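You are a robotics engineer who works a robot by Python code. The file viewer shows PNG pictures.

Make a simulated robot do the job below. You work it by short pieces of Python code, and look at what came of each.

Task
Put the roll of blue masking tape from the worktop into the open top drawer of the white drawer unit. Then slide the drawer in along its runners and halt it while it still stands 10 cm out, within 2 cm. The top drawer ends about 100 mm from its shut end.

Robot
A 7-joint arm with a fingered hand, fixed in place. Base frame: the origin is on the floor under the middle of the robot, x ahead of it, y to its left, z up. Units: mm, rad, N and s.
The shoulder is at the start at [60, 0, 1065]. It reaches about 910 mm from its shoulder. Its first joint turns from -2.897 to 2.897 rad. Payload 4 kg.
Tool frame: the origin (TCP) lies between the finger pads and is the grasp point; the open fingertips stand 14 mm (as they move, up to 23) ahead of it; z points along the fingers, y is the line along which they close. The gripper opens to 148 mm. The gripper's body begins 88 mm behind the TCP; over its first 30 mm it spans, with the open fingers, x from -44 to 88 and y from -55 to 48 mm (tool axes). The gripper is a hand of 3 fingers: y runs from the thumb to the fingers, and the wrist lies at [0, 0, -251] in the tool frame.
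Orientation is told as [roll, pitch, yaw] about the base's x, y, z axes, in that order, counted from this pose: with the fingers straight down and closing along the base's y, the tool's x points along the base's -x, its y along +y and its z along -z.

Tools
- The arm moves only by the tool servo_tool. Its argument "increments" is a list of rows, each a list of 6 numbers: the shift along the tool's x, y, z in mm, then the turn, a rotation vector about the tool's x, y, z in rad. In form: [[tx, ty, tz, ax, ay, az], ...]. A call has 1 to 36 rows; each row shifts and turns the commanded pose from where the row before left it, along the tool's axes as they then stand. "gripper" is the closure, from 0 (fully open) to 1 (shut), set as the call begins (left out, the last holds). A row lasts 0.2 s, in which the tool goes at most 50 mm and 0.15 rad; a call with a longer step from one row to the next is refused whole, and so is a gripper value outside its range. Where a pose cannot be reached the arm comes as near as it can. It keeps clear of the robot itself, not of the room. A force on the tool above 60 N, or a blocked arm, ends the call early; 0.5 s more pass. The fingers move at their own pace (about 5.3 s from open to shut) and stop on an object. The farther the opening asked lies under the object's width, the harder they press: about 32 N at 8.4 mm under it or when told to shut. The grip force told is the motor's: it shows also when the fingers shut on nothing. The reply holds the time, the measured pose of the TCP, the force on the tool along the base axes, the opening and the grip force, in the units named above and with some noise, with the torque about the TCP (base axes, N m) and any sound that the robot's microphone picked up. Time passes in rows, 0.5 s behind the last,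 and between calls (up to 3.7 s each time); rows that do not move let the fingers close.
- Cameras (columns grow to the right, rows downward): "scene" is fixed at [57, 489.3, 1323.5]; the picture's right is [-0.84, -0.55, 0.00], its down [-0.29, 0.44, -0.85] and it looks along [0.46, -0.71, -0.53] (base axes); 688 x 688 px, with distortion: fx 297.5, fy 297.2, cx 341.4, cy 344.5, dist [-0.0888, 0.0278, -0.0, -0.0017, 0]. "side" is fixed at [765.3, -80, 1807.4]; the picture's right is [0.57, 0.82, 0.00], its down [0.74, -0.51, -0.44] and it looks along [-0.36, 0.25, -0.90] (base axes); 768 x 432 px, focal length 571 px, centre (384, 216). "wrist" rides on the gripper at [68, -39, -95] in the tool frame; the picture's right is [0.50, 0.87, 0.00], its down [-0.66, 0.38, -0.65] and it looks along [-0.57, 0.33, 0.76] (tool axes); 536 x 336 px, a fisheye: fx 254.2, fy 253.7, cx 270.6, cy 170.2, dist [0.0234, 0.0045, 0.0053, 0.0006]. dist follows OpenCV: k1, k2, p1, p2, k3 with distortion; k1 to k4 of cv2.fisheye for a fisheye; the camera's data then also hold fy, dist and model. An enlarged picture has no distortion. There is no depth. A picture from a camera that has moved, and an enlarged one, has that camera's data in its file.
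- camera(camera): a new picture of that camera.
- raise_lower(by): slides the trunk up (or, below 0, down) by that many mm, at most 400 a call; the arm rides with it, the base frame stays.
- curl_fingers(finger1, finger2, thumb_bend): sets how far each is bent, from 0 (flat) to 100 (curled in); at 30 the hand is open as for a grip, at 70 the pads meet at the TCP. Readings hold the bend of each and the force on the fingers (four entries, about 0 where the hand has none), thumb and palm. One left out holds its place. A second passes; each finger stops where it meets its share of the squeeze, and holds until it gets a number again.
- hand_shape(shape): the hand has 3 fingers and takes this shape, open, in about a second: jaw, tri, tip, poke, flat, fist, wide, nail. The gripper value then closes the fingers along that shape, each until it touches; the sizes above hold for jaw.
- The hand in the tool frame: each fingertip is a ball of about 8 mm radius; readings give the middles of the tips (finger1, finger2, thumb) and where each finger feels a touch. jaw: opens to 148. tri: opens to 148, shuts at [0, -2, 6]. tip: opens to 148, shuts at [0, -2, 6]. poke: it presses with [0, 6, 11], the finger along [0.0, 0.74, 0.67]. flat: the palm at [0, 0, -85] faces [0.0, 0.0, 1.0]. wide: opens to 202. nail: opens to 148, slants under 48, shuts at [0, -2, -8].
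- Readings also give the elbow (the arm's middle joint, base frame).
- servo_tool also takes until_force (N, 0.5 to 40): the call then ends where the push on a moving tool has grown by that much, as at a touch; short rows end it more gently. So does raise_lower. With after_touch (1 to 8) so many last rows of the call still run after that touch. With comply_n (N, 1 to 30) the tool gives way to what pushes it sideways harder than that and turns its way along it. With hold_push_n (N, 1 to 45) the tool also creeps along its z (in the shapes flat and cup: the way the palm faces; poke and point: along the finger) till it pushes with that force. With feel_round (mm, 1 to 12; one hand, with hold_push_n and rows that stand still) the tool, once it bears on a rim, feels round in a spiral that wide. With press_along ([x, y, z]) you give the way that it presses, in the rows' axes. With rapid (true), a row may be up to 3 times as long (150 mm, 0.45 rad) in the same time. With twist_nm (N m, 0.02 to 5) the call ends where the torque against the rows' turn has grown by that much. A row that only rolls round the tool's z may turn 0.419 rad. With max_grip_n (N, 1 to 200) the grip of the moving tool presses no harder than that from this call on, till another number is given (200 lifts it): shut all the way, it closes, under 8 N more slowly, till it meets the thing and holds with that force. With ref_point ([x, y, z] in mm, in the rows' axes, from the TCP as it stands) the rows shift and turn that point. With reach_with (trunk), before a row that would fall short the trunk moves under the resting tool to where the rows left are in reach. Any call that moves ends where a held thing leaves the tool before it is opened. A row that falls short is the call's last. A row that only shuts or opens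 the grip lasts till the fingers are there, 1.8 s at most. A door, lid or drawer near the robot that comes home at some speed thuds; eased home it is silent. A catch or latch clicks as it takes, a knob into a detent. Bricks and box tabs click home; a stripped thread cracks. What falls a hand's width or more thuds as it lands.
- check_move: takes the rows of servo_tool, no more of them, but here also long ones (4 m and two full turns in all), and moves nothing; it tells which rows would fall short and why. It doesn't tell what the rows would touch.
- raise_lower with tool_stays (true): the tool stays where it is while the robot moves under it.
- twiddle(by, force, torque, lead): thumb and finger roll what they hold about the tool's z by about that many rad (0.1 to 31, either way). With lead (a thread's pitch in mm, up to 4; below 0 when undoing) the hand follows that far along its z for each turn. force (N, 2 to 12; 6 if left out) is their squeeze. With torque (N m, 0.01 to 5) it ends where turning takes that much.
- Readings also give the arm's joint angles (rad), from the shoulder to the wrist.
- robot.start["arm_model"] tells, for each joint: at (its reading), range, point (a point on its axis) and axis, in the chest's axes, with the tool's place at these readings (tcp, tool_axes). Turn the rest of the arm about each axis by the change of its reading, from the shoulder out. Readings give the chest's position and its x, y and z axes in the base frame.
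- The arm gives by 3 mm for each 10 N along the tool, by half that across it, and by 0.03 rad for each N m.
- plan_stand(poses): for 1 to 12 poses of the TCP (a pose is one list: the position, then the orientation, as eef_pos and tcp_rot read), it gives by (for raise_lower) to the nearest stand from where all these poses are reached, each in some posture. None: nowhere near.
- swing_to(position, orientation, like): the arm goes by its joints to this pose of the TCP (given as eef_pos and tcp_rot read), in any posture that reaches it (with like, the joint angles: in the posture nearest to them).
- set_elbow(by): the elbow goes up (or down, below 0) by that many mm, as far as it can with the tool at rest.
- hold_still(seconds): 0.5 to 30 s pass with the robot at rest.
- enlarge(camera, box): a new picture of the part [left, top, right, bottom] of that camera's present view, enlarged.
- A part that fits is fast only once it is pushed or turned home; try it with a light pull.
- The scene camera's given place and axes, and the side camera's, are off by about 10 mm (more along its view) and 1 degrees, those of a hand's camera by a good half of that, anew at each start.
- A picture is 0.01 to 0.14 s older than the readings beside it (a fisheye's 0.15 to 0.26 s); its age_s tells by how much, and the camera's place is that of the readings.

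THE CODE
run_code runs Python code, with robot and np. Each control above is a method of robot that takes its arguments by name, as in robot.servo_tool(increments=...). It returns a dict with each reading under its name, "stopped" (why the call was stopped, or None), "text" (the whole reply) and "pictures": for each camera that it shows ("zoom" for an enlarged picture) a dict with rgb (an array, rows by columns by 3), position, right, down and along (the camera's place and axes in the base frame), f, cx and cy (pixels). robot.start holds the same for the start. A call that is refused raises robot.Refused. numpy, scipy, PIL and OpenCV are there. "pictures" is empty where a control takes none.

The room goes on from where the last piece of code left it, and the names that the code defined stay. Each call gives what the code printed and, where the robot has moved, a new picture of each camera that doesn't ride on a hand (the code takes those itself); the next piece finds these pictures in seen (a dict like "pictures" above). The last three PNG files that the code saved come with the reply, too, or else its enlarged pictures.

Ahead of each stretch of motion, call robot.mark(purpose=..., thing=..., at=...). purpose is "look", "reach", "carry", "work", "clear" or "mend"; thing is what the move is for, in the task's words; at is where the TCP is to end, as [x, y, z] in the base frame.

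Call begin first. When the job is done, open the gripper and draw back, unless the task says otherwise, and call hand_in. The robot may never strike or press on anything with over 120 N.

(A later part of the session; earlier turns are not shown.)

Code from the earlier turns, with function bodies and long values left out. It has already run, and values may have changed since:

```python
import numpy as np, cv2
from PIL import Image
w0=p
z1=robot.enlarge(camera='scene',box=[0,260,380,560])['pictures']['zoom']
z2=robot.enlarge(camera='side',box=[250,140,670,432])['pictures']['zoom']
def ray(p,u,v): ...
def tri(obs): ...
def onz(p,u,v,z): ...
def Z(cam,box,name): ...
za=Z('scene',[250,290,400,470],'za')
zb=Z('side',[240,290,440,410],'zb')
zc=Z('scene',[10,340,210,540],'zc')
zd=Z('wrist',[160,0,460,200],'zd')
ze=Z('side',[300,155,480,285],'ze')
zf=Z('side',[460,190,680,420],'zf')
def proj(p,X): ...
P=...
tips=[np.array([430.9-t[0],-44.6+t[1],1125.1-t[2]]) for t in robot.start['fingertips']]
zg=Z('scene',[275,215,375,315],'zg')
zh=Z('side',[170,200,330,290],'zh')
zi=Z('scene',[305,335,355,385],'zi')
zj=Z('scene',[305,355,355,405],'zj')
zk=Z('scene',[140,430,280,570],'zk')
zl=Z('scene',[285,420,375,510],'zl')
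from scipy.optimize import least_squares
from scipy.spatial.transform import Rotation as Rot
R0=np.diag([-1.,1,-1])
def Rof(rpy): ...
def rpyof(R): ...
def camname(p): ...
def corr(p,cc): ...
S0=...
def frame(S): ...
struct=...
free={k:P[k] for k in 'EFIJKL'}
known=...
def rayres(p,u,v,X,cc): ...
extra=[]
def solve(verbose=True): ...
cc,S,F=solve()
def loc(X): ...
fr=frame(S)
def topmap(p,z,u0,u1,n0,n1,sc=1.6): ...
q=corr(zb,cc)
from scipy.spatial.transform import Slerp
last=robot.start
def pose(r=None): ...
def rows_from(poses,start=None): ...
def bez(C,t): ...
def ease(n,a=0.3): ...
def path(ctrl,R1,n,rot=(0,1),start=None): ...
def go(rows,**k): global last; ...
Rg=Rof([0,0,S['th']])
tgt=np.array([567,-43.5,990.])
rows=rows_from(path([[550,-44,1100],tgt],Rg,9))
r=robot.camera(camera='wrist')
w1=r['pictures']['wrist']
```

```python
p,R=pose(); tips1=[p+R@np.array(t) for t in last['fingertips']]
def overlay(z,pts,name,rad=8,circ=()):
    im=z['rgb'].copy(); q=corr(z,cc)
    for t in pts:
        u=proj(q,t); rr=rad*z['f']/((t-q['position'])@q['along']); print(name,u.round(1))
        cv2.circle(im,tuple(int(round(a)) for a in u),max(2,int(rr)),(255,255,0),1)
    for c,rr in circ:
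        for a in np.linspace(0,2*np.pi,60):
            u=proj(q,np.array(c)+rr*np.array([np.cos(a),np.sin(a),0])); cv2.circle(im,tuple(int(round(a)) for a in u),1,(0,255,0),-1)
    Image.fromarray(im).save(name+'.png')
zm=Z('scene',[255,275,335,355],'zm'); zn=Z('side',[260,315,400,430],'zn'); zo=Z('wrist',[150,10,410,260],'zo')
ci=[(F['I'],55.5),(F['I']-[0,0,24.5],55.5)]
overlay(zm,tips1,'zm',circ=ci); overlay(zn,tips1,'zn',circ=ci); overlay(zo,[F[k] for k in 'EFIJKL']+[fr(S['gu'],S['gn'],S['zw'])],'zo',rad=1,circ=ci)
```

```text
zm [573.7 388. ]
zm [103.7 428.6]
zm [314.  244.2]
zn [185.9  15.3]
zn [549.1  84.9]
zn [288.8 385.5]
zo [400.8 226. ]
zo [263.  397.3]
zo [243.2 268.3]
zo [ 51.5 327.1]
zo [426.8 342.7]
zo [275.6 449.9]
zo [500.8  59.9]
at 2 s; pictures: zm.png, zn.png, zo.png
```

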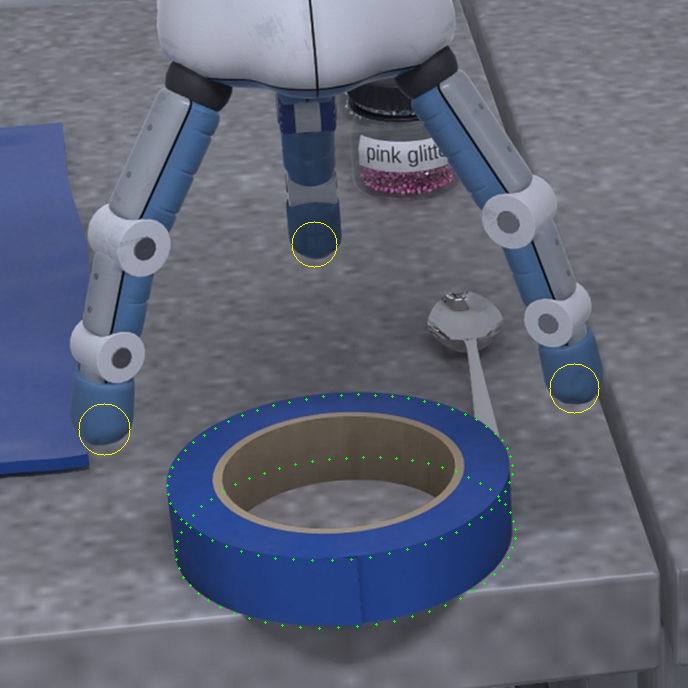

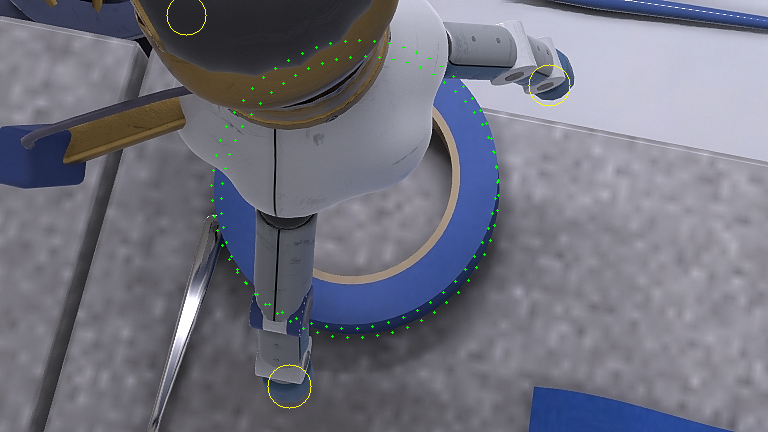

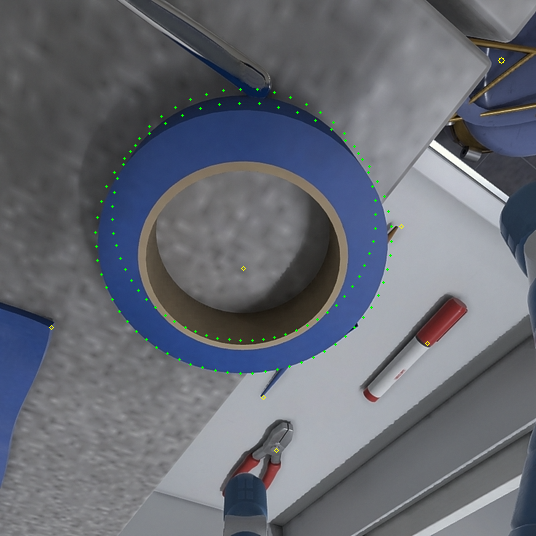

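```python
def core_contour(z,seed,n=16):
    im=cv2.GaussianBlur(z['rgb'],(3,3),0).astype(float)
    m=((im[...,2]-im[...,0])>25).astype('u1')
    nl,lab=cv2.connectedComponents(1-m,connectivity=4); h=(lab==lab[seed[1],seed[0]]).astype('u1')
    c=max(cv2.findContours(h,cv2.RETR_EXTERNAL,cv2.CHAIN_APPROX_NONE)[0],key=len)
    (x,y),(a,b),an=cv2.fitEllipse(c); print(round(x,1),round(y,1),round(a,1),round(b,1))
    a+=1;b+=1
    t=np.linspace(0,2*np.pi,n,endpoint=False); an=np.radians(an)
    return [(z,x+a/2*np.cos(k)*np.cos(an)-b/2*np.sin(k)*np.sin(an),y+a/2*np.cos(k)*np.sin(an)+b/2*np.sin(k)*np.cos(an)) for k in t]
circ=core_contour(za,(229,150),6)+core_contour(zm,(338,472),6)+core_contour(zb,(321,262),6)+core_contour(zd,(113,373),6)+core_contour(zo,(243,255),8)
free.pop('I',None)
free['E']=P['E']+[(zo,396,226)]; free['F']=P['F']+[(zo,265,397)]; free['J']=P['J']+[(zo,53,325)]; free['K']=P['K']+[(zo,427,339)]; free['L']=P['L']+[(zo,277,449)]
struct[9]=(struct[9][0],[(zi,366,91),(zb,126,134),(zo,491,61)])
struct[0][1].append((w1,1018/2,333/2))
known+= [(tips1[0],[(zm,573,379)]),(tips1[1],[(zm,103,420),(zn,553,80)]),(tips1[2],[(zm,314,236),(zn,288,386)])]
S0.update(tx=567,ty=-44,tz=937,tr=40)
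def solve(verbose=True):
    keys=list(S0); fk=list(free)
    x0=np.r_[np.zeros(18),[S0[k] for k in keys],np.concatenate([tri(free[k])[0] for k in fk])]
    def un(x): return x[:18],dict(zip(keys,x[18:18+len(keys)])),dict(zip(fk,x[18+len(keys):].reshape(-1,3)))
    def f(x):
        cc,S,F=un(x); fr=frame(S); r=[cc/np.array([8,8,14,.015,.015,.015]*2+[5,5,7,.009,.009,.009])]
        for g,obs in struct:
            for o in obs: r.append(rayres(*o,fr(*g(S)),cc)/0.8)
        for k in fk:
            for o in free[k]: r.append(rayres(*o,F[k],cc)/1.2)
        for X,obs in known:
            for o in obs: r.append(rayres(*o,X,cc)/1.5)
        for p,u,v in circ:
            o,d=ray(corr(p,cc),u,v); X=o+d*(S['tz']-o[2])/d[2]; r.append([(np.hypot(X[0]-S['tx'],X[1]-S['ty'])-S['tr'])/0.8])
        for e in extra: r.append(np.atleast_1d(e(S,F)))
        return np.concatenate(r)
    s=least_squares(f,x0,loss='soft_l1',x_scale='jac')
    cc,S,F=un(s.x)
    if verbose:
        print('rms',np.sqrt(np.mean(s.fun**2)),'max',np.abs(s.fun).max()); print(cc.reshape(3,6).round(3)); print({k:round(float(v),3) for k,v in S.items()})
        for k in F: print(k,F[k].round(1))
    return cc,S,F
np.set_printoptions(suppress=True)
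cc,S,F=solve(); fr=frame(S)
for k in F: print(k,loc(F[k]))
```

```text
228.4 150.7 52.1 109.9
338.1 472.2 119.2 250.9
320.7 261.5 194.7 203.9
113.0 374.7 61.9 79.5
242.5 255.0 187.9 209.4
rms 0.656147640335119 max 3.7508710030990344
[[ -6.549 -13.529 -10.961  -0.001   0.004  -0.008]
 [  2.083   3.24   18.438   0.003   0.006  -0.01 ]
 [  0.744  -3.168   1.881   0.009   0.001   0.002]]
{'ax': 243.083, 'ay': 142.712, 'th': 0.787, 'W': 593.211, 't': 16.593, 'zt': 866.573, 'zb': 728.434, 'out': 347.729, 'gu': -1.437, 'gn': 319.477, 'hu': 593.137, 'zw': 908.815, 'hz': 796.745, 'hn': -38.41, 'hl': 99.824, 'hp': 79.731, 'tx': 567.747, 'ty': -43.176, 'tz': 935.822, 'tr': 40.839}
E [464.4  42.3 767.1]
F [613.4 208.3 764.4]
J [670.3 -26.6 914.8]
K [443.1 166.1 771.3]
L [617.9 290.9 775. ]
E [ 85.1 227.7 767.1]
F [307.9 216.1 764.4]
J [181.6 422.2 914.8]
K [157.8 125.2 771.3]
L [369.5 160.9 775. ]
at 2 s; pictures: none, as the robot has not moved
```

```python
tgt=np.array([567.7,-43.2,936.5])
robot.mark(purpose='reach',thing='roll of blue masking tape',at=tgt.tolist())
go(rows_from(path([tgt],Rg,5)),gripper=0.06)
if last['stopped'] is None and np.linalg.norm(last['force'])<4:
    go([[0]*6]*2,gripper=1.0,max_grip_n=15)
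r=robot.camera(camera='wrist'); w2=r['pictures']['wrist']; st2=last
Image.fromarray(w2['rgb']).resize((1072,672),Image.LANCZOS).save('w2.png')
zp=Z('scene',[255,280,335,360],'zp')
```

```text
time: 3.8
eef_pos: [566.8, -42.9, 937.9]
tcp_rot: [0.001, -0.002, 0.793]
force: [0.0, 0.5, -0.2]
torque: [0.04, 0.01, 0.03]
gripper_width: 137.8
grip_force: 0.0
shape: jaw
bend: [33.0, 33.0, 33.0]
finger forces: [0.1, 0.0, 0.0, 0.0, 0.1, 0.0]
fingertips: [[67.4, 38.8, 6.1], [-67.4, 38.8, 5.8], [0.3, -77.9, 6.2]]
joint angles: [0.182, 0.581, 0.138, 1.546, -0.086, 1.021, -2.384]
elbow: [271.3, -34.2, 1327.7]
joints allow a turn about the tool's z of: [6.109, -1.222]
trunk travel left (down, up): [-500.0, 90.0]
chest position: [1.3, -0.2, 1064.4]
chest axes: [[1.0, 0.0, -0.0001], [0.0, 1.0, -0.0001], [0.0001, 0.0001, 1.0]]
time: 6.0
eef_pos: [566.7, -43.3, 937.7]
tcp_rot: [0.001, -0.002, 0.793]
force: [-0.5, 0.1, -0.3]
mean force: [-0.13, -0.02, 0.04]
torque: [0.03, 0.01, 0.0]
gripper_width: 104.3
grip_force: 15.7
shape: jaw
bend: [42.0, 43.0, 41.0]
finger forces: [13.2, 12.3, 0.1, 0.0, 13.2, 0.1]
fingertips: [[50.9, 30.3, 5.2], [-50.5, 28.8, 5.8], [-0.8, -64.0, 5.9]]
touch: [[47.6, 27.1, 6.7], [-47.0, 25.6, 6.1], [0.9, -59.0, 4.4]]
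joint angles: [0.182, 0.579, 0.136, 1.548, -0.086, 1.018, -2.384]
elbow: [273.2, -37.7, 1328.3]
joints allow a turn about the tool's z of: [6.109, -1.222]
trunk travel left (down, up): [-500.0, 90.0]
chest position: [1.3, -0.2, 1064.4]
chest axes: [[1.0, 0.0, -0.0001], [0.0, 1.0, -0.0001], [0.0001, 0.0001, 1.0]]
at 6 s; pictures: scene, side, w2.png, zp.png
```

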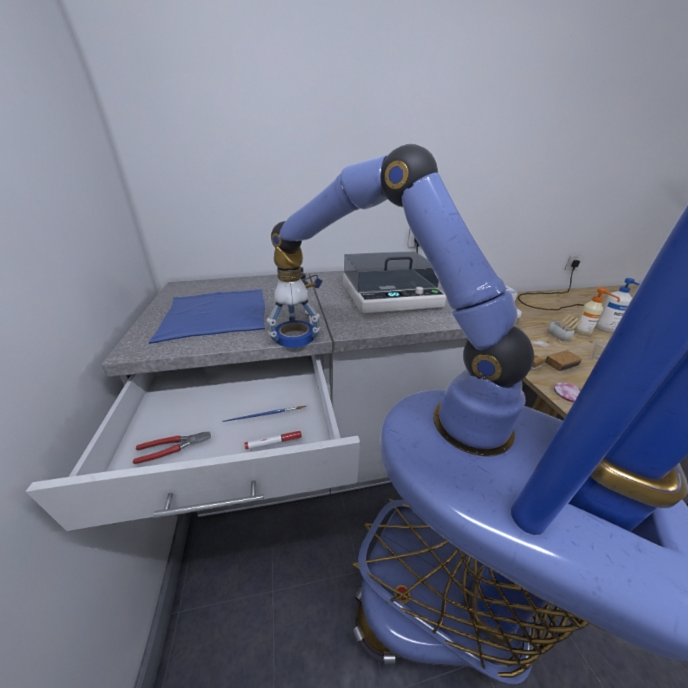

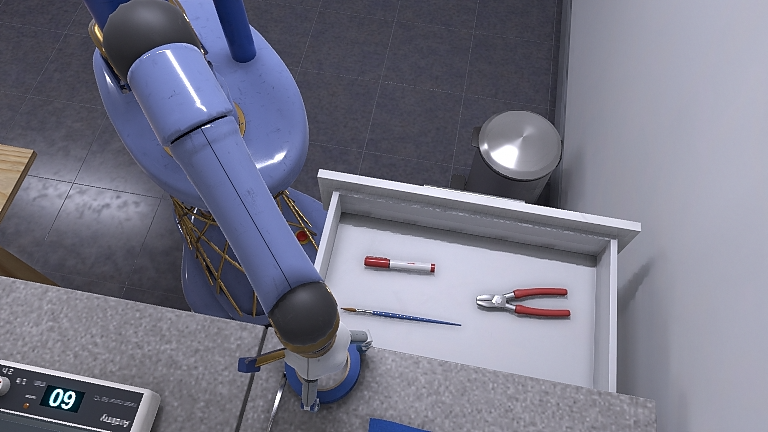

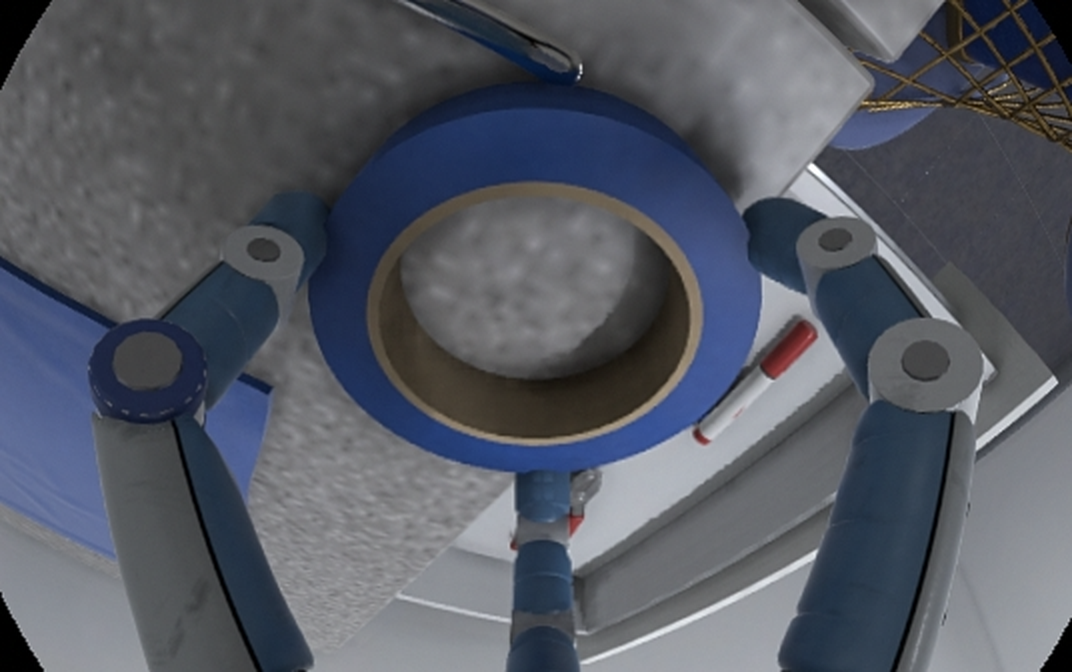

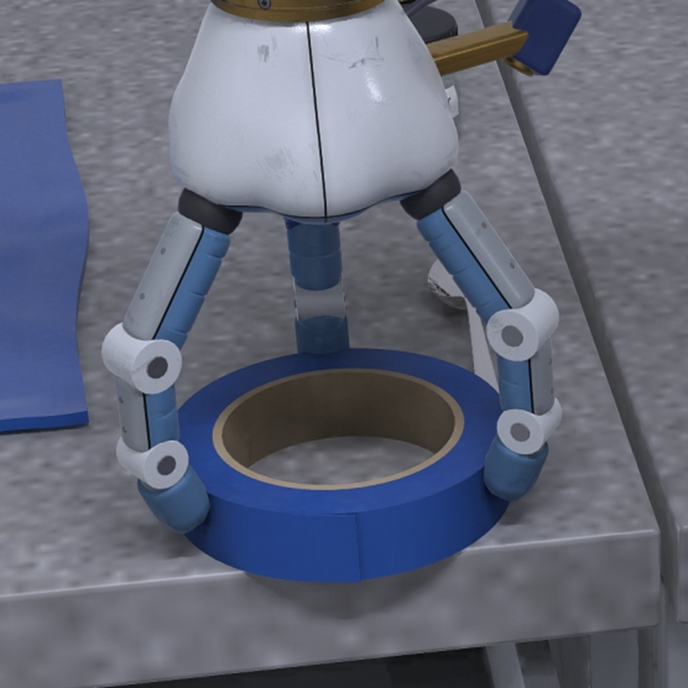

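```python
def fitcirc(pts,r=None):
    def f(x):
        out=[]
        for p,u,v in pts:
            o,d=ray(corr(p,cc),u,v); X=o+d*(x[2]-o[2])/d[2]; out.append(np.hypot(X[0]-x[0],X[1]-x[1])-S['tr'])
        return out
    p,R=pose(); s=least_squares(f,p); return s.x,np.abs(s.fun).max()
zq=Z('wrist',[160,60,380,250],'zq')
c,e=fitcirc(core_contour(zq,(268,268),16)); p,R=pose(); print(c,e,'tool',R.T@(c-p))
# obstacles at their own heights
im=np.hstack([topmap(z2,772,200,400,0,230,2.5),topmap(zd,772,200,400,0,230,2.5)])
for o in (0,500): cv2.circle(im,(int((307-200)*2.5)+o,int(95*2.5)),int(55.5*2.5),(0,0,255),1)
Image.fromarray(im).save('m1.png')
print('floor',loc(tri([(corr(zf,cc),446,125),(corr(zd,cc),352,464),(corr(w2,cc),578/2,579/2)])[0]))
print('box top',loc(tri([(corr(ze,cc),215,128),(corr(zd,cc),418,205)])[0]),loc(tri([(corr(zf,cc),472,94),(corr(zd,cc),366,493)])[0]))
```

```text
261.2 276.9 290.2 374.9
[568.18271895 -43.82118708 935.12414148] 0.10281093049830048 tool [-0.66396149 -1.42467956  2.5757682 ]
floor [553.   32.1 761.5]
box top [ 42.3  29.2 837.9] [549.7  30.1 836.9]
at 6 s; pictures: zq.png, m1.png
```

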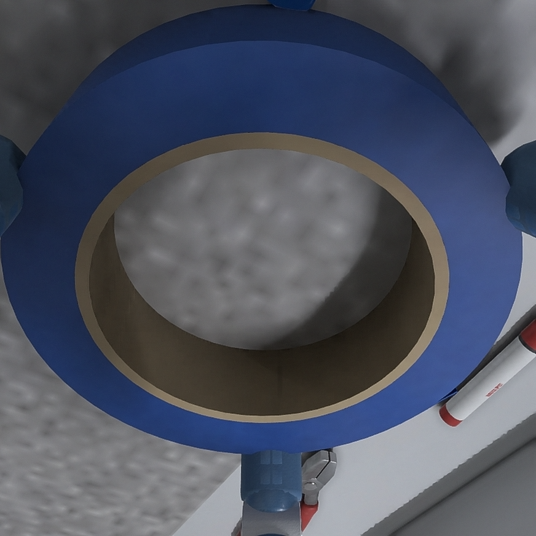

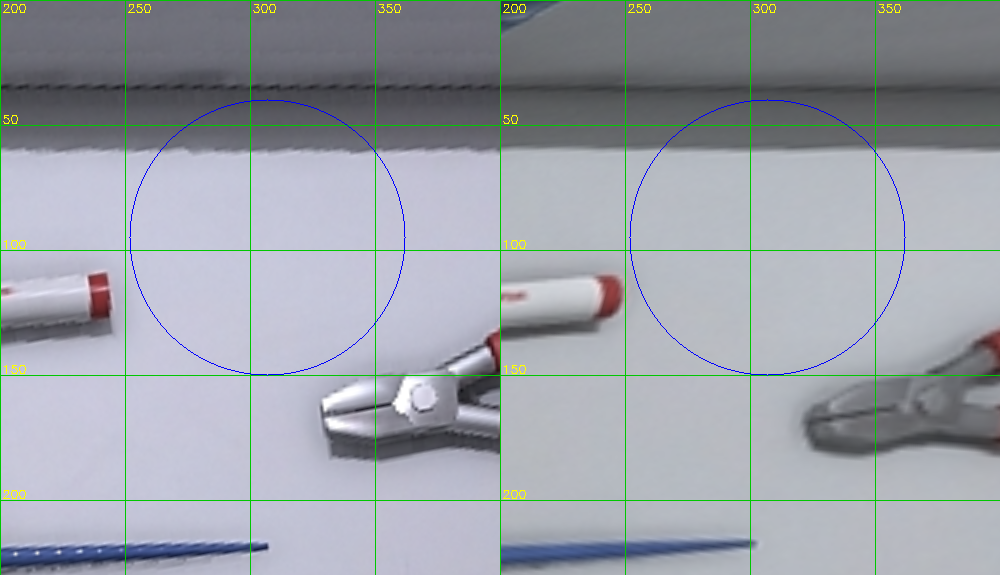

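```python
p,R=pose(); l=loc(p); Rg=Rof([0,0,S['th']])
above=fr(307,93.5,880); down=fr(307,93.5,789)
ps=path([fr(l[0]+5,l[1]-3,1020),fr(300,100,1010),above],Rg,15)
print(np.array([loc(q) for q,_ in ps]))
rows=rows_from(ps); ck=robot.check_move(increments=rows_from(ps+[(down,Rg)]))['text']; print(ck)
assert 'every row is in reach' in ck
robot.mark(purpose='carry',thing='roll of blue masking tape',at=down.round(1).tolist())
go(rows)
r=robot.camera(camera='wrist'); w3=r['pictures']['wrist']; st3=last
Image.fromarray(w3['rgb']).resize((1072,672),Image.LANCZOS).save('w3.png')
zr=Z('side',[380,170,560,340],'zr'); zs=Z('scene',[140,340,290,490],'zs')
print(loc(pose()[0]))
```

```text
[[ 97.4 359.8 943.6]
 [102.9 353.3 958.5]
 [116.6 336.3 973.5]
 [135.7 312.  983.7]
 [156.8 285.  989.1]
 [178.2 257.7 990.5]
 [199.5 230.4 988.7]
 [220.6 203.3 983.9]
 [241.3 176.7 975.8]
 [261.4 151.  964. ]
 [280.1 127.1 947.1]
 [295.1 108.1 925.4]
 [303.6  97.5 902.7]
 [306.5  94.  886. ]
 [307.   93.5 880. ]]
every row is in reach
fingertips at the last pose, as now bent (base frame): [[469.0, 279.0, 782.0], [542.0, 351.0, 782.0], [571.0, 250.0, 782.0]]
time: 9.5
eef_pos: [525.9, 295.0, 878.9]
tcp_rot: [0.0, 0.001, 0.783]
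force: [-0.7, 0.1, -1.0]
torque: [0.04, 0.03, 0.02]
gripper_width: 104.3
grip_force: 15.1
shape: jaw
bend: [42.0, 43.0, 41.0]
finger forces: [13.7, 11.5, 0.0, 0.0, 14.1, 0.0]
fingertips: [[50.9, 30.3, 5.2], [-50.5, 28.8, 5.8], [0.2, -64.1, 5.9]]
touch: [[48.1, 25.5, 5.5], [-47.1, 25.2, 5.1], [1.5, -58.7, 5.3]]
joint angles: [-0.44, 0.787, 0.201, 1.377, -0.169, 0.997, -1.679]
elbow: [295.9, 119.6, 1278.3]
joints allow a turn about the tool's z of: [5.411, -1.745]
trunk travel left (down, up): [-500.0, 90.0]
chest position: [1.3, -0.2, 1063.9]
chest axes: [[1.0, 0.0, -0.0001], [0.0, 1.0, -0.0001], [0.0001, 0.0001, 1.0]]
[307.5  92.8 878.9]
at 9 s; pictures: scene, side, w3.png, zr.png, zs.png
```

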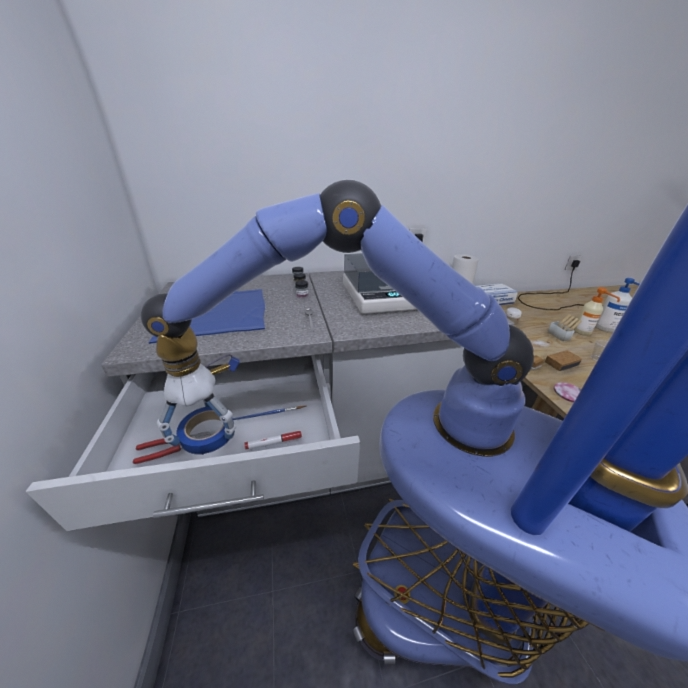

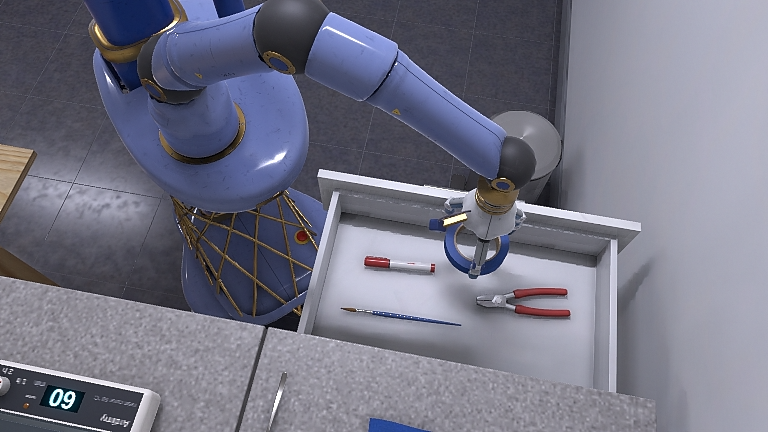

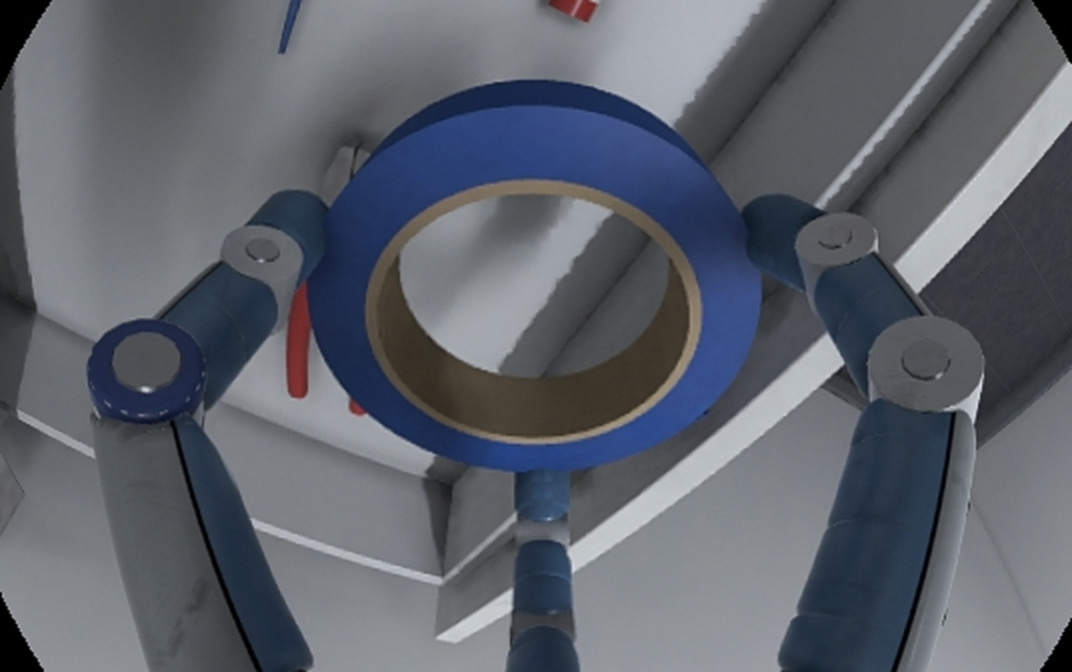

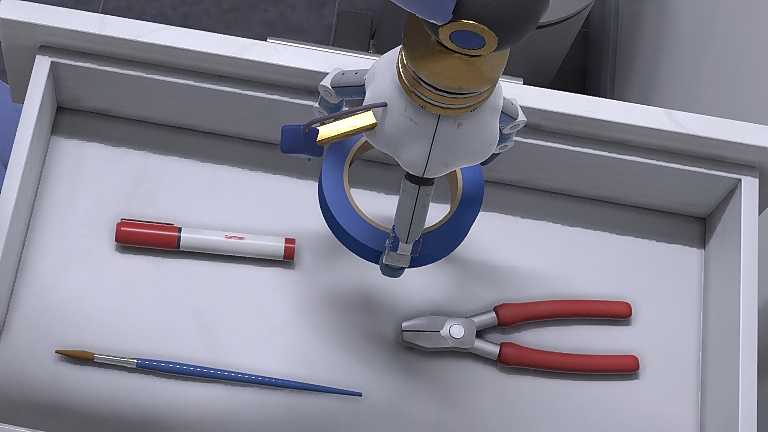

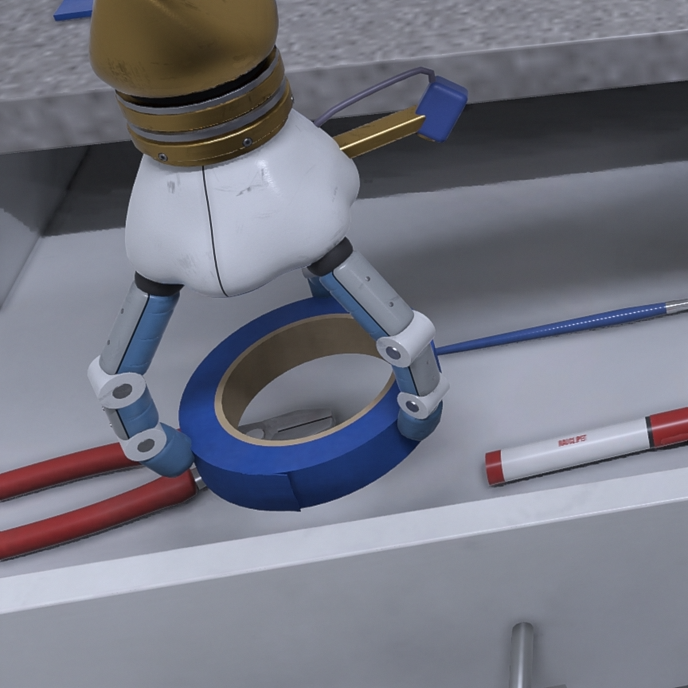

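```python
q=corr(w3,cc)
print('brush end',loc(onz(q,282/2,52/2,764.4)))
print('marker end',loc(onz(q,549/2,3/2,771)),loc(onz(q,588/2,22/2,771)))
print('pliers tip',loc(onz(q,357/2,147/2,772)),loc(onz(q,370/2,154/2,770)))
print('floor/wall',[loc(onz(q,a/2,b/2,762)) for a,b in((720,140),(825,10),(600,305),(452,485))])
print('box top inner',[loc(onz(q,a/2,b/2,837)) for a,b in((815,207),(988,0),(443,577))])
print('panel top inner/outer',[loc(onz(q,a/2,b/2,866.5)) for a,b in((900,262),(922,288),(436,637),(456,642))])
zq=Z('wrist',[160,60,380,250],'zq')
c,e=fitcirc(core_contour(zq,(268,268),16)); print('tape',loc(c))
import os; os.remove('zq.png')
```

```text
brush end [308.6 213.8 764.4]
marker end [245.5 124.3 771. ] [244.5 108.3 771. ]
pliers tip [331.8 166.4 772. ] [333.3 160.3 770. ]
floor/wall [array([256. ,  32.5, 762. ]), array([181.6,  30.3, 762. ]), array([357.6,  29.1, 762. ]), array([548.7,  31.3, 762. ])]
box top inner [array([248.3,  27.8, 837. ]), array([159.7,  26. , 837. ]), array([547.5,  30.2, 837. ])]
panel top inner/outer [array([241.7,  14.4, 866.5]), array([242.5,  -1.2, 866.5]), array([590.2,  16.6, 866.5]), array([592.6,   0.4, 866.5])]
259.8 275.1 291.6 375.5
tape [308.5  94.4 878.1]
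at 9 s; pictures: 036_zoom.png
```

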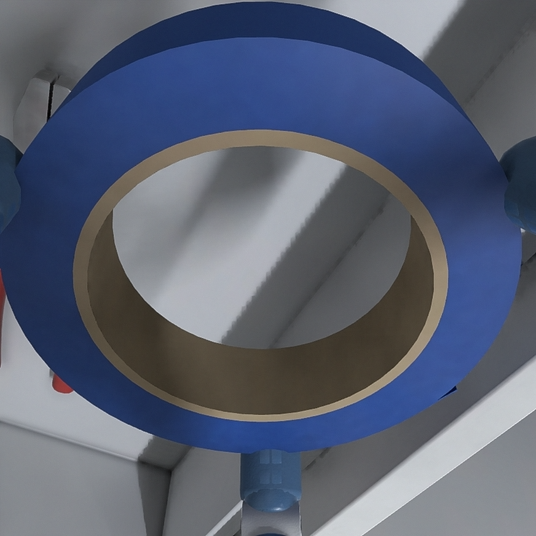

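```python
robot.mark(purpose='carry',thing='roll of blue masking tape',at=fr(307.5,94,788.5).round(1).tolist())
go(rows_from(path([fr(307.5,94,798)],Rg,6)))
print(loc(pose()[0]))
if last['stopped'] is None and np.linalg.norm(last['force'])<3.5:
    go([[0,0,2.5,0,0,0]]*7,until_force=2.5)
print(loc(pose()[0]))
r=robot.camera(camera='wrist'); w4=r['pictures']['wrist']; st4=last
Image.fromarray(w4['rgb']).resize((1072,672),Image.LANCZOS).save('w4.png')
zr=Z('side',[380,170,560,340],'zr')
```

```text
time: 11.1
eef_pos: [526.5, 293.9, 798.5]
tcp_rot: [0.002, 0.005, 0.791]
force: [-0.8, -0.5, -0.9]
torque: [0.01, 0.0, -0.01]
gripper_width: 103.8
grip_force: 15.5
shape: jaw
bend: [42.0, 43.0, 41.0]
finger forces: [13.8, 11.3, 0.0, 0.0, 14.3, 0.1]
fingertips: [[52.5, 29.4, 6.3], [-50.3, 29.4, 6.9], [0.2, -64.1, 5.9]]
touch: [[48.9, 24.8, 5.2], [-46.7, 25.2, 5.8], [1.0, -58.9, 5.8]]
joint angles: [-0.443, 0.925, 0.188, 1.398, -0.201, 0.843, -1.669]
elbow: [317.6, 130.9, 1238.5]
joints allow a turn about the tool's z of: [5.411, -1.745]
trunk travel left (down, up): [-500.0, 90.0]
chest position: [1.3, -0.1, 1063.9]
chest axes: [[1.0, 0.0, -0.0001], [0.0, 1.0, -0.0002], [0.0001, 0.0002, 1.0]]
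[307.1  94.  798.5]
time: 12.8
eef_pos: [527.0, 294.2, 786.9]
tcp_rot: [0.002, 0.003, 0.791]
force: [-0.3, 0.9, -0.9]
torque: [0.02, -0.01, -0.05]
gripper_width: 103.5
grip_force: 14.9
shape: jaw
bend: [42.0, 43.0, 41.0]
finger forces: [13.2, 11.9, 0.1, 0.0, 14.7, 0.1]
fingertips: [[52.5, 29.4, 6.3], [-49.8, 27.8, 6.9], [0.2, -64.1, 5.9]]
touch: [[48.8, 25.1, 6.0], [-46.4, 24.6, 6.2], [1.4, -60.0, 3.6]]
joint angles: [-0.443, 0.946, 0.187, 1.393, -0.206, 0.826, -1.667]
elbow: [320.4, 131.2, 1230.2]
joints allow a turn about the tool's z of: [5.411, -1.745]
trunk travel left (down, up): [-499.0, 91.0]
chest position: [-0.3, 0.5, 1062.7]
chest axes: [[1.0, 0.0, -0.0001], [0.0, 1.0, -0.0002], [0.0001, 0.0002, 1.0]]
stopped in row 6: the force on the tool changed by as much as was asked; the commanded pose now lies on the row's line, as far along as the tool got
[307.7  94.2 786.9]
at 13 s; pictures: scene, side, w4.png, zr.png
```

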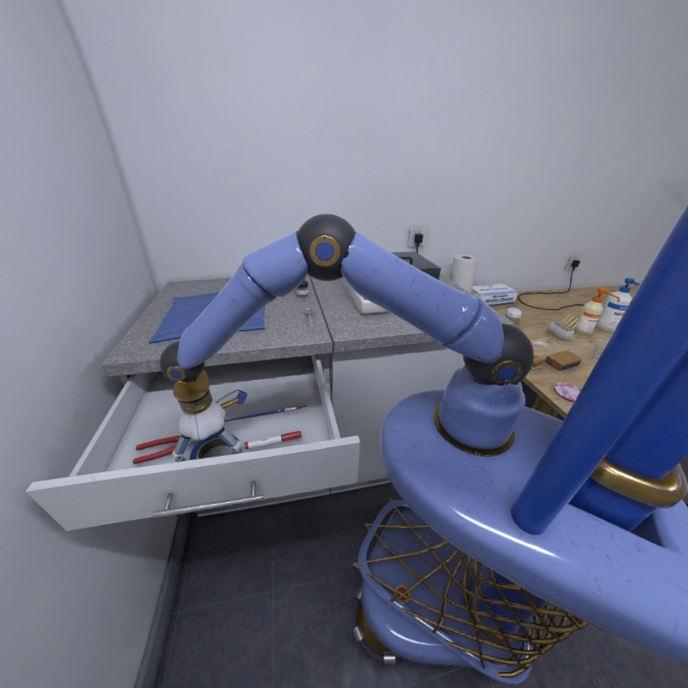

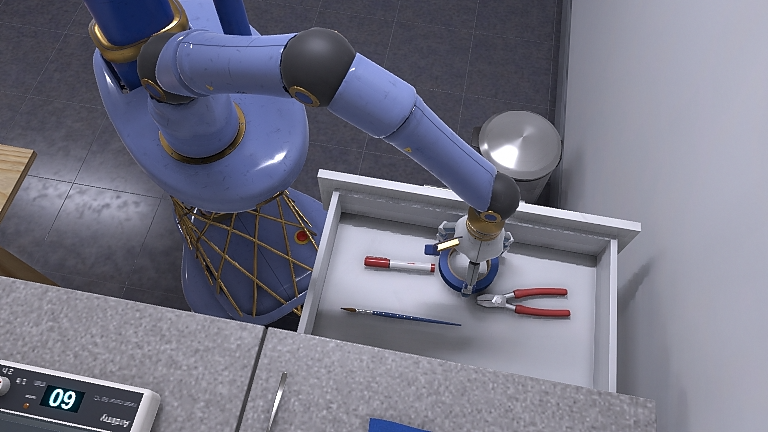

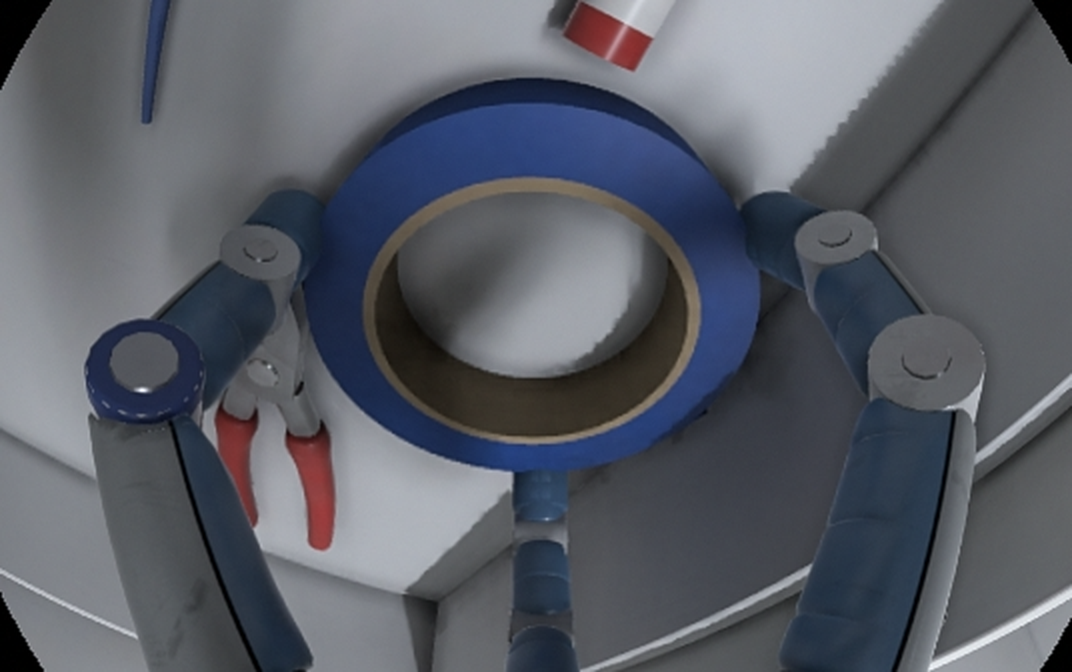

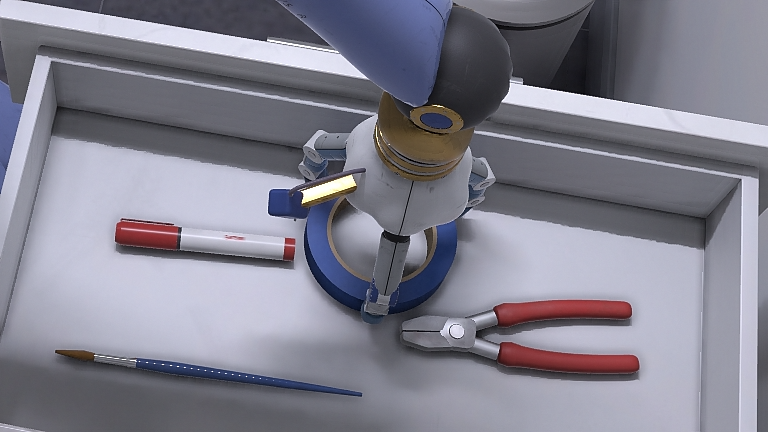

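```python
uu=fr(1,0,0)-fr(0,0,0); nn=fr(0,1,0)-fr(0,0,0); zz=np.array([0,0,1.])
def Rtilt(ph):
    z=nn*np.sin(ph)-zz*np.cos(ph); x=-uu; return np.array([x,np.cross(z,x),z]).T
Rh=Rtilt(np.radians(58))
def hand(r):
    sp=[]
    dk=np.interp(r,[8,60,82],[30,74,84]); mk=np.interp(r,[8,60,82],[56,76,74])
    for a in np.radians([30,150,270]):
        e=np.array([np.cos(a),np.sin(a),0]); ch=[e*r+[0,0,6],e*dk+[0,0,-9],e*mk+[0,0,-40],e*40+[0,0,-85]]
        for c0,c1 in zip(ch,ch[1:]):
            for t in (0,.33,.66): sp.append((c0*(1-t)+c1*t,11))
    sp+=[(np.array([0,0,-115.]),52),(np.array([76,-44,-105.]),22),(np.array([0,0,-180.]),42),(np.array([0,0,-251.]),48)]
    return sp
def boxd(X,lo,hi): return np.linalg.norm(np.maximum(0,np.maximum(np.array(lo)-X,X-np.array(hi))))
def clear(p,R,r,sh=0):
    bs={'panel':((0,sh,728),(593,17+sh,867)),'wall':((30,17+sh,750),(563,30+sh,838)),'bar':((197,-44.4+sh,790.7),(397,-32.4+sh,802.7)),'top':((-600,319,878),(595,950,911))}
    return {k:round(min(boxd(loc(p+R@c),*b)-rad for c,rad in hand(r))) for k,b in bs.items()}
bar=fr(S['W']/2,S['hn'],S['hz'])
grasp=bar-Rh@np.array([0,-4.5,4.]); pre=grasp-Rh[:,2]*40
up=fr(307,97,880)
ps1=path([up],Rg,6)
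ps2=path([fr(305,95,965),fr(298,-170,985),pre],Rh,15,start=(up,Rg))
for q,Q in ps1: print(loc(q),clear(q,Q,69))
for i,(q,Q) in enumerate(ps2): print(loc(q),clear(q,Q,max(36,69-2.8*i)))
print(clear(grasp,Rh,36))
end=grasp+nn*(S['out']-100)
print(np.abs(rows_from(ps1+ps2)).max(0))
print(robot.check_move(increments=rows_from(ps1+ps2+[(grasp,Rh),((grasp+end)/2,Rh),(end,Rh),(end-Rh[:,2]*100,Rh)]))['text'])
```

```text
[307.6  94.4 795.1] {'panel': 27, 'wall': 14, 'bar': 77, 'top': 144}
[307.5  95.  814. ] {'panel': 28, 'wall': 15, 'bar': 79, 'top': 140}
[307.4  95.6 833.5] {'panel': 28, 'wall': 16, 'bar': 86, 'top': 137}
[307.2  96.2 852.9] {'panel': 29, 'wall': 22, 'bar': 93, 'top': 135}
[307.1  96.8 871.8] {'panel': 32, 'wall': 32, 'bar': 103, 'top': 133}
[307.  97. 880.] {'panel': 35, 'wall': 38, 'bar': 108, 'top': 133}
[306.9  96.6 884.8] {'panel': 36, 'wall': 41, 'bar': 110, 'top': 133}
[306.5  92.4 897.9] {'panel': 38, 'wall': 49, 'bar': 116, 'top': 139}
[305.7  79.4 914.4] {'panel': 38, 'wall': 58, 'bar': 119, 'top': 156}
[304.8  57.8 928.7] {'panel': 40, 'wall': 68, 'bar': 119, 'top': 184}
[303.8  32.  938.3] {'panel': 46, 'wall': 76, 'bar': 117, 'top': 217}
[302.8   4.8 943.2] {'panel': 52, 'wall': 85, 'bar': 115, 'top': 250}
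[301.7 -22.8 943.5] {'panel': 63, 'wall': 96, 'bar': 113, 'top': 283}
[300.6 -49.9 938.5] {'panel': 75, 'wall': 107, 'bar': 109, 'top': 315}
[299.5 -74.5 926.3] {'panel': 78, 'wall': 111, 'bar': 103, 'top': 342}
[298.4 -91.9 905.3] {'panel': 72, 'wall': 106, 'bar': 92, 'top': 363}
[297.5 -97.5 878.4] {'panel': 64, 'wall': 94, 'bar': 74, 'top': 372}
[297.  -93.5 852.8] {'panel': 55, 'wall': 80, 'bar': 54, 'top': 373}
[296.8 -86.3 832.9] {'panel': 50, 'wall': 69, 'bar': 38, 'top': 369}
[296.6 -80.4 820.5] {'panel': 45, 'wall': 62, 'bar': 30, 'top': 365}
[296.6 -78.1 816.2] {'panel': 43, 'wall': 60, 'bar': 27, 'top': 363}
{'panel': 9, 'wall': 26, 'bar': 4, 'top': 332}
[ 1.13959019 27.37558634 20.53417005  0.08608816  0.0006288   0.00080009]
every row is in reach
fingertips at the last pose, as now bent (base frame): [[493.0, 239.0, 821.0], [565.0, 311.0, 822.0], [564.0, 241.0, 900.0]]
at 13 s; pictures: scene, side
```

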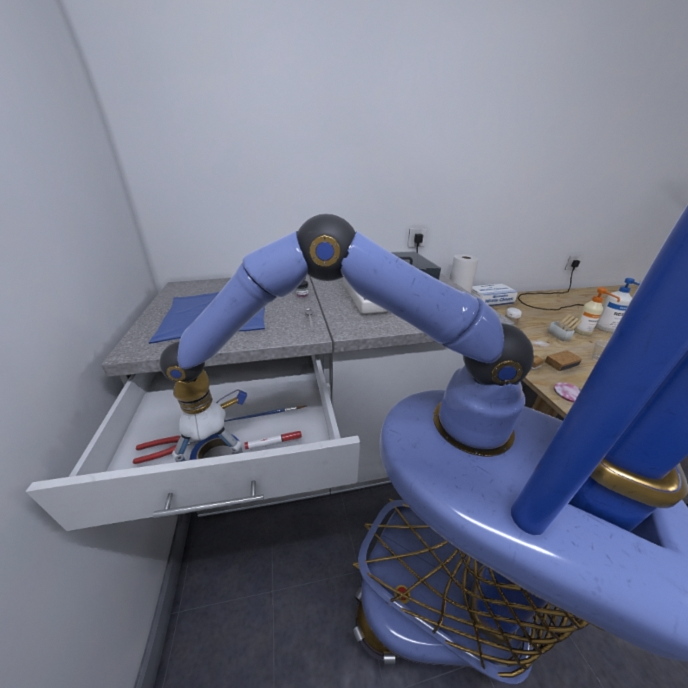

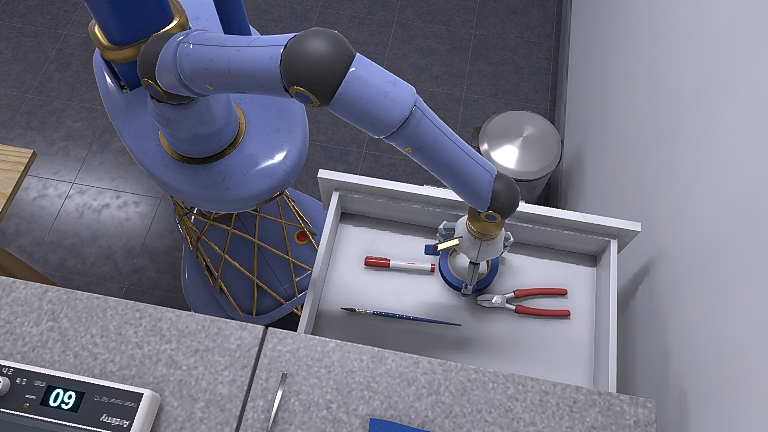

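```python
robot.mark(purpose='clear',thing='roll of blue masking tape',at=up.round(1).tolist())
go([[0]*6]*2+rows_from(ps1),gripper=0.16)
w5=robot.camera(camera='wrist')['pictures']['wrist']
Image.fromarray(w5['rgb']).resize((1072,672),Image.LANCZOS).save('w5.png')
if last['stopped'] is None and max(last['finger forces'])<1 and last['gripper_width']>115:
    robot.mark(purpose='reach',thing='handle of the top drawer',at=grasp.round(1).tolist())
    go(rows_from(path([fr(305,95,955),fr(298,-165,975),pre],Rh,13)),gripper=0.61)
    w6=robot.camera(camera='wrist')['pictures']['wrist']; st6=last
    Image.fromarray(w6['rgb']).resize((1072,672),Image.LANCZOS).save('w6.png')
    zt=Z('side',[300,100,660,400],'zt')
    print(loc(pose()[0]))
```

```text
time: 15.9
eef_pos: [530.0, 291.1, 880.8]
tcp_rot: [-0.001, 0.0, 0.781]
force: [-0.8, -0.7, -0.2]
torque: [0.0, -0.02, -0.01]
gripper_width: 124.6
grip_force: 0.0
shape: jaw
bend: [37.0, 37.0, 37.0]
finger forces: [0.1, 0.0, 0.1, 0.0, 0.1, 0.0]
fingertips: [[59.7, 35.3, 5.9], [-60.1, 34.1, 6.3], [0.6, -70.1, 5.7]]
joint angles: [-0.417, 0.785, 0.22, 1.379, -0.187, 0.997, -1.677]
elbow: [293.5, 112.4, 1275.1]
joints allow a turn about the tool's z of: [5.411, -1.745]
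trunk travel left (down, up): [-499.0, 91.0]
chest position: [-0.3, 0.4, 1062.8]
chest axes: [[1.0, 0.0, -0.0001], [0.0, 1.0, -0.0001], [0.0001, 0.0001, 1.0]]
time: 18.9
eef_pos: [393.6, 406.3, 814.8]
tcp_rot: [-1.008, 0.001, 0.788]
force: [0.0, -0.1, -0.5]
torque: [0.0, -0.01, 0.0]
gripper_width: 57.1
grip_force: 0.1
shape: jaw
bend: [54.0, 55.0, 54.0]
finger forces: [0.1, 0.1, 0.0, 0.0, 0.0, 0.0]
fingertips: [[31.6, 18.6, 6.7], [-32.3, 18.4, 5.5], [0.1, -36.7, 6.5]]
joint angles: [-1.307, 1.216, -0.105, 1.129, -0.777, 1.429, -0.737]
elbow: [144.4, 315.0, 1149.9]
joints allow a turn about the tool's z of: [4.538, -2.443]
trunk travel left (down, up): [-499.0, 91.0]
chest position: [-0.4, 0.5, 1062.8]
chest axes: [[1.0, 0.0, 0.0], [0.0, 1.0, -0.0002], [0.0, 0.0002, 1.0]]
[293.  -79.4 814.8]
at 19 s; pictures: scene, side, w5.png, w6.png, zt.png
```

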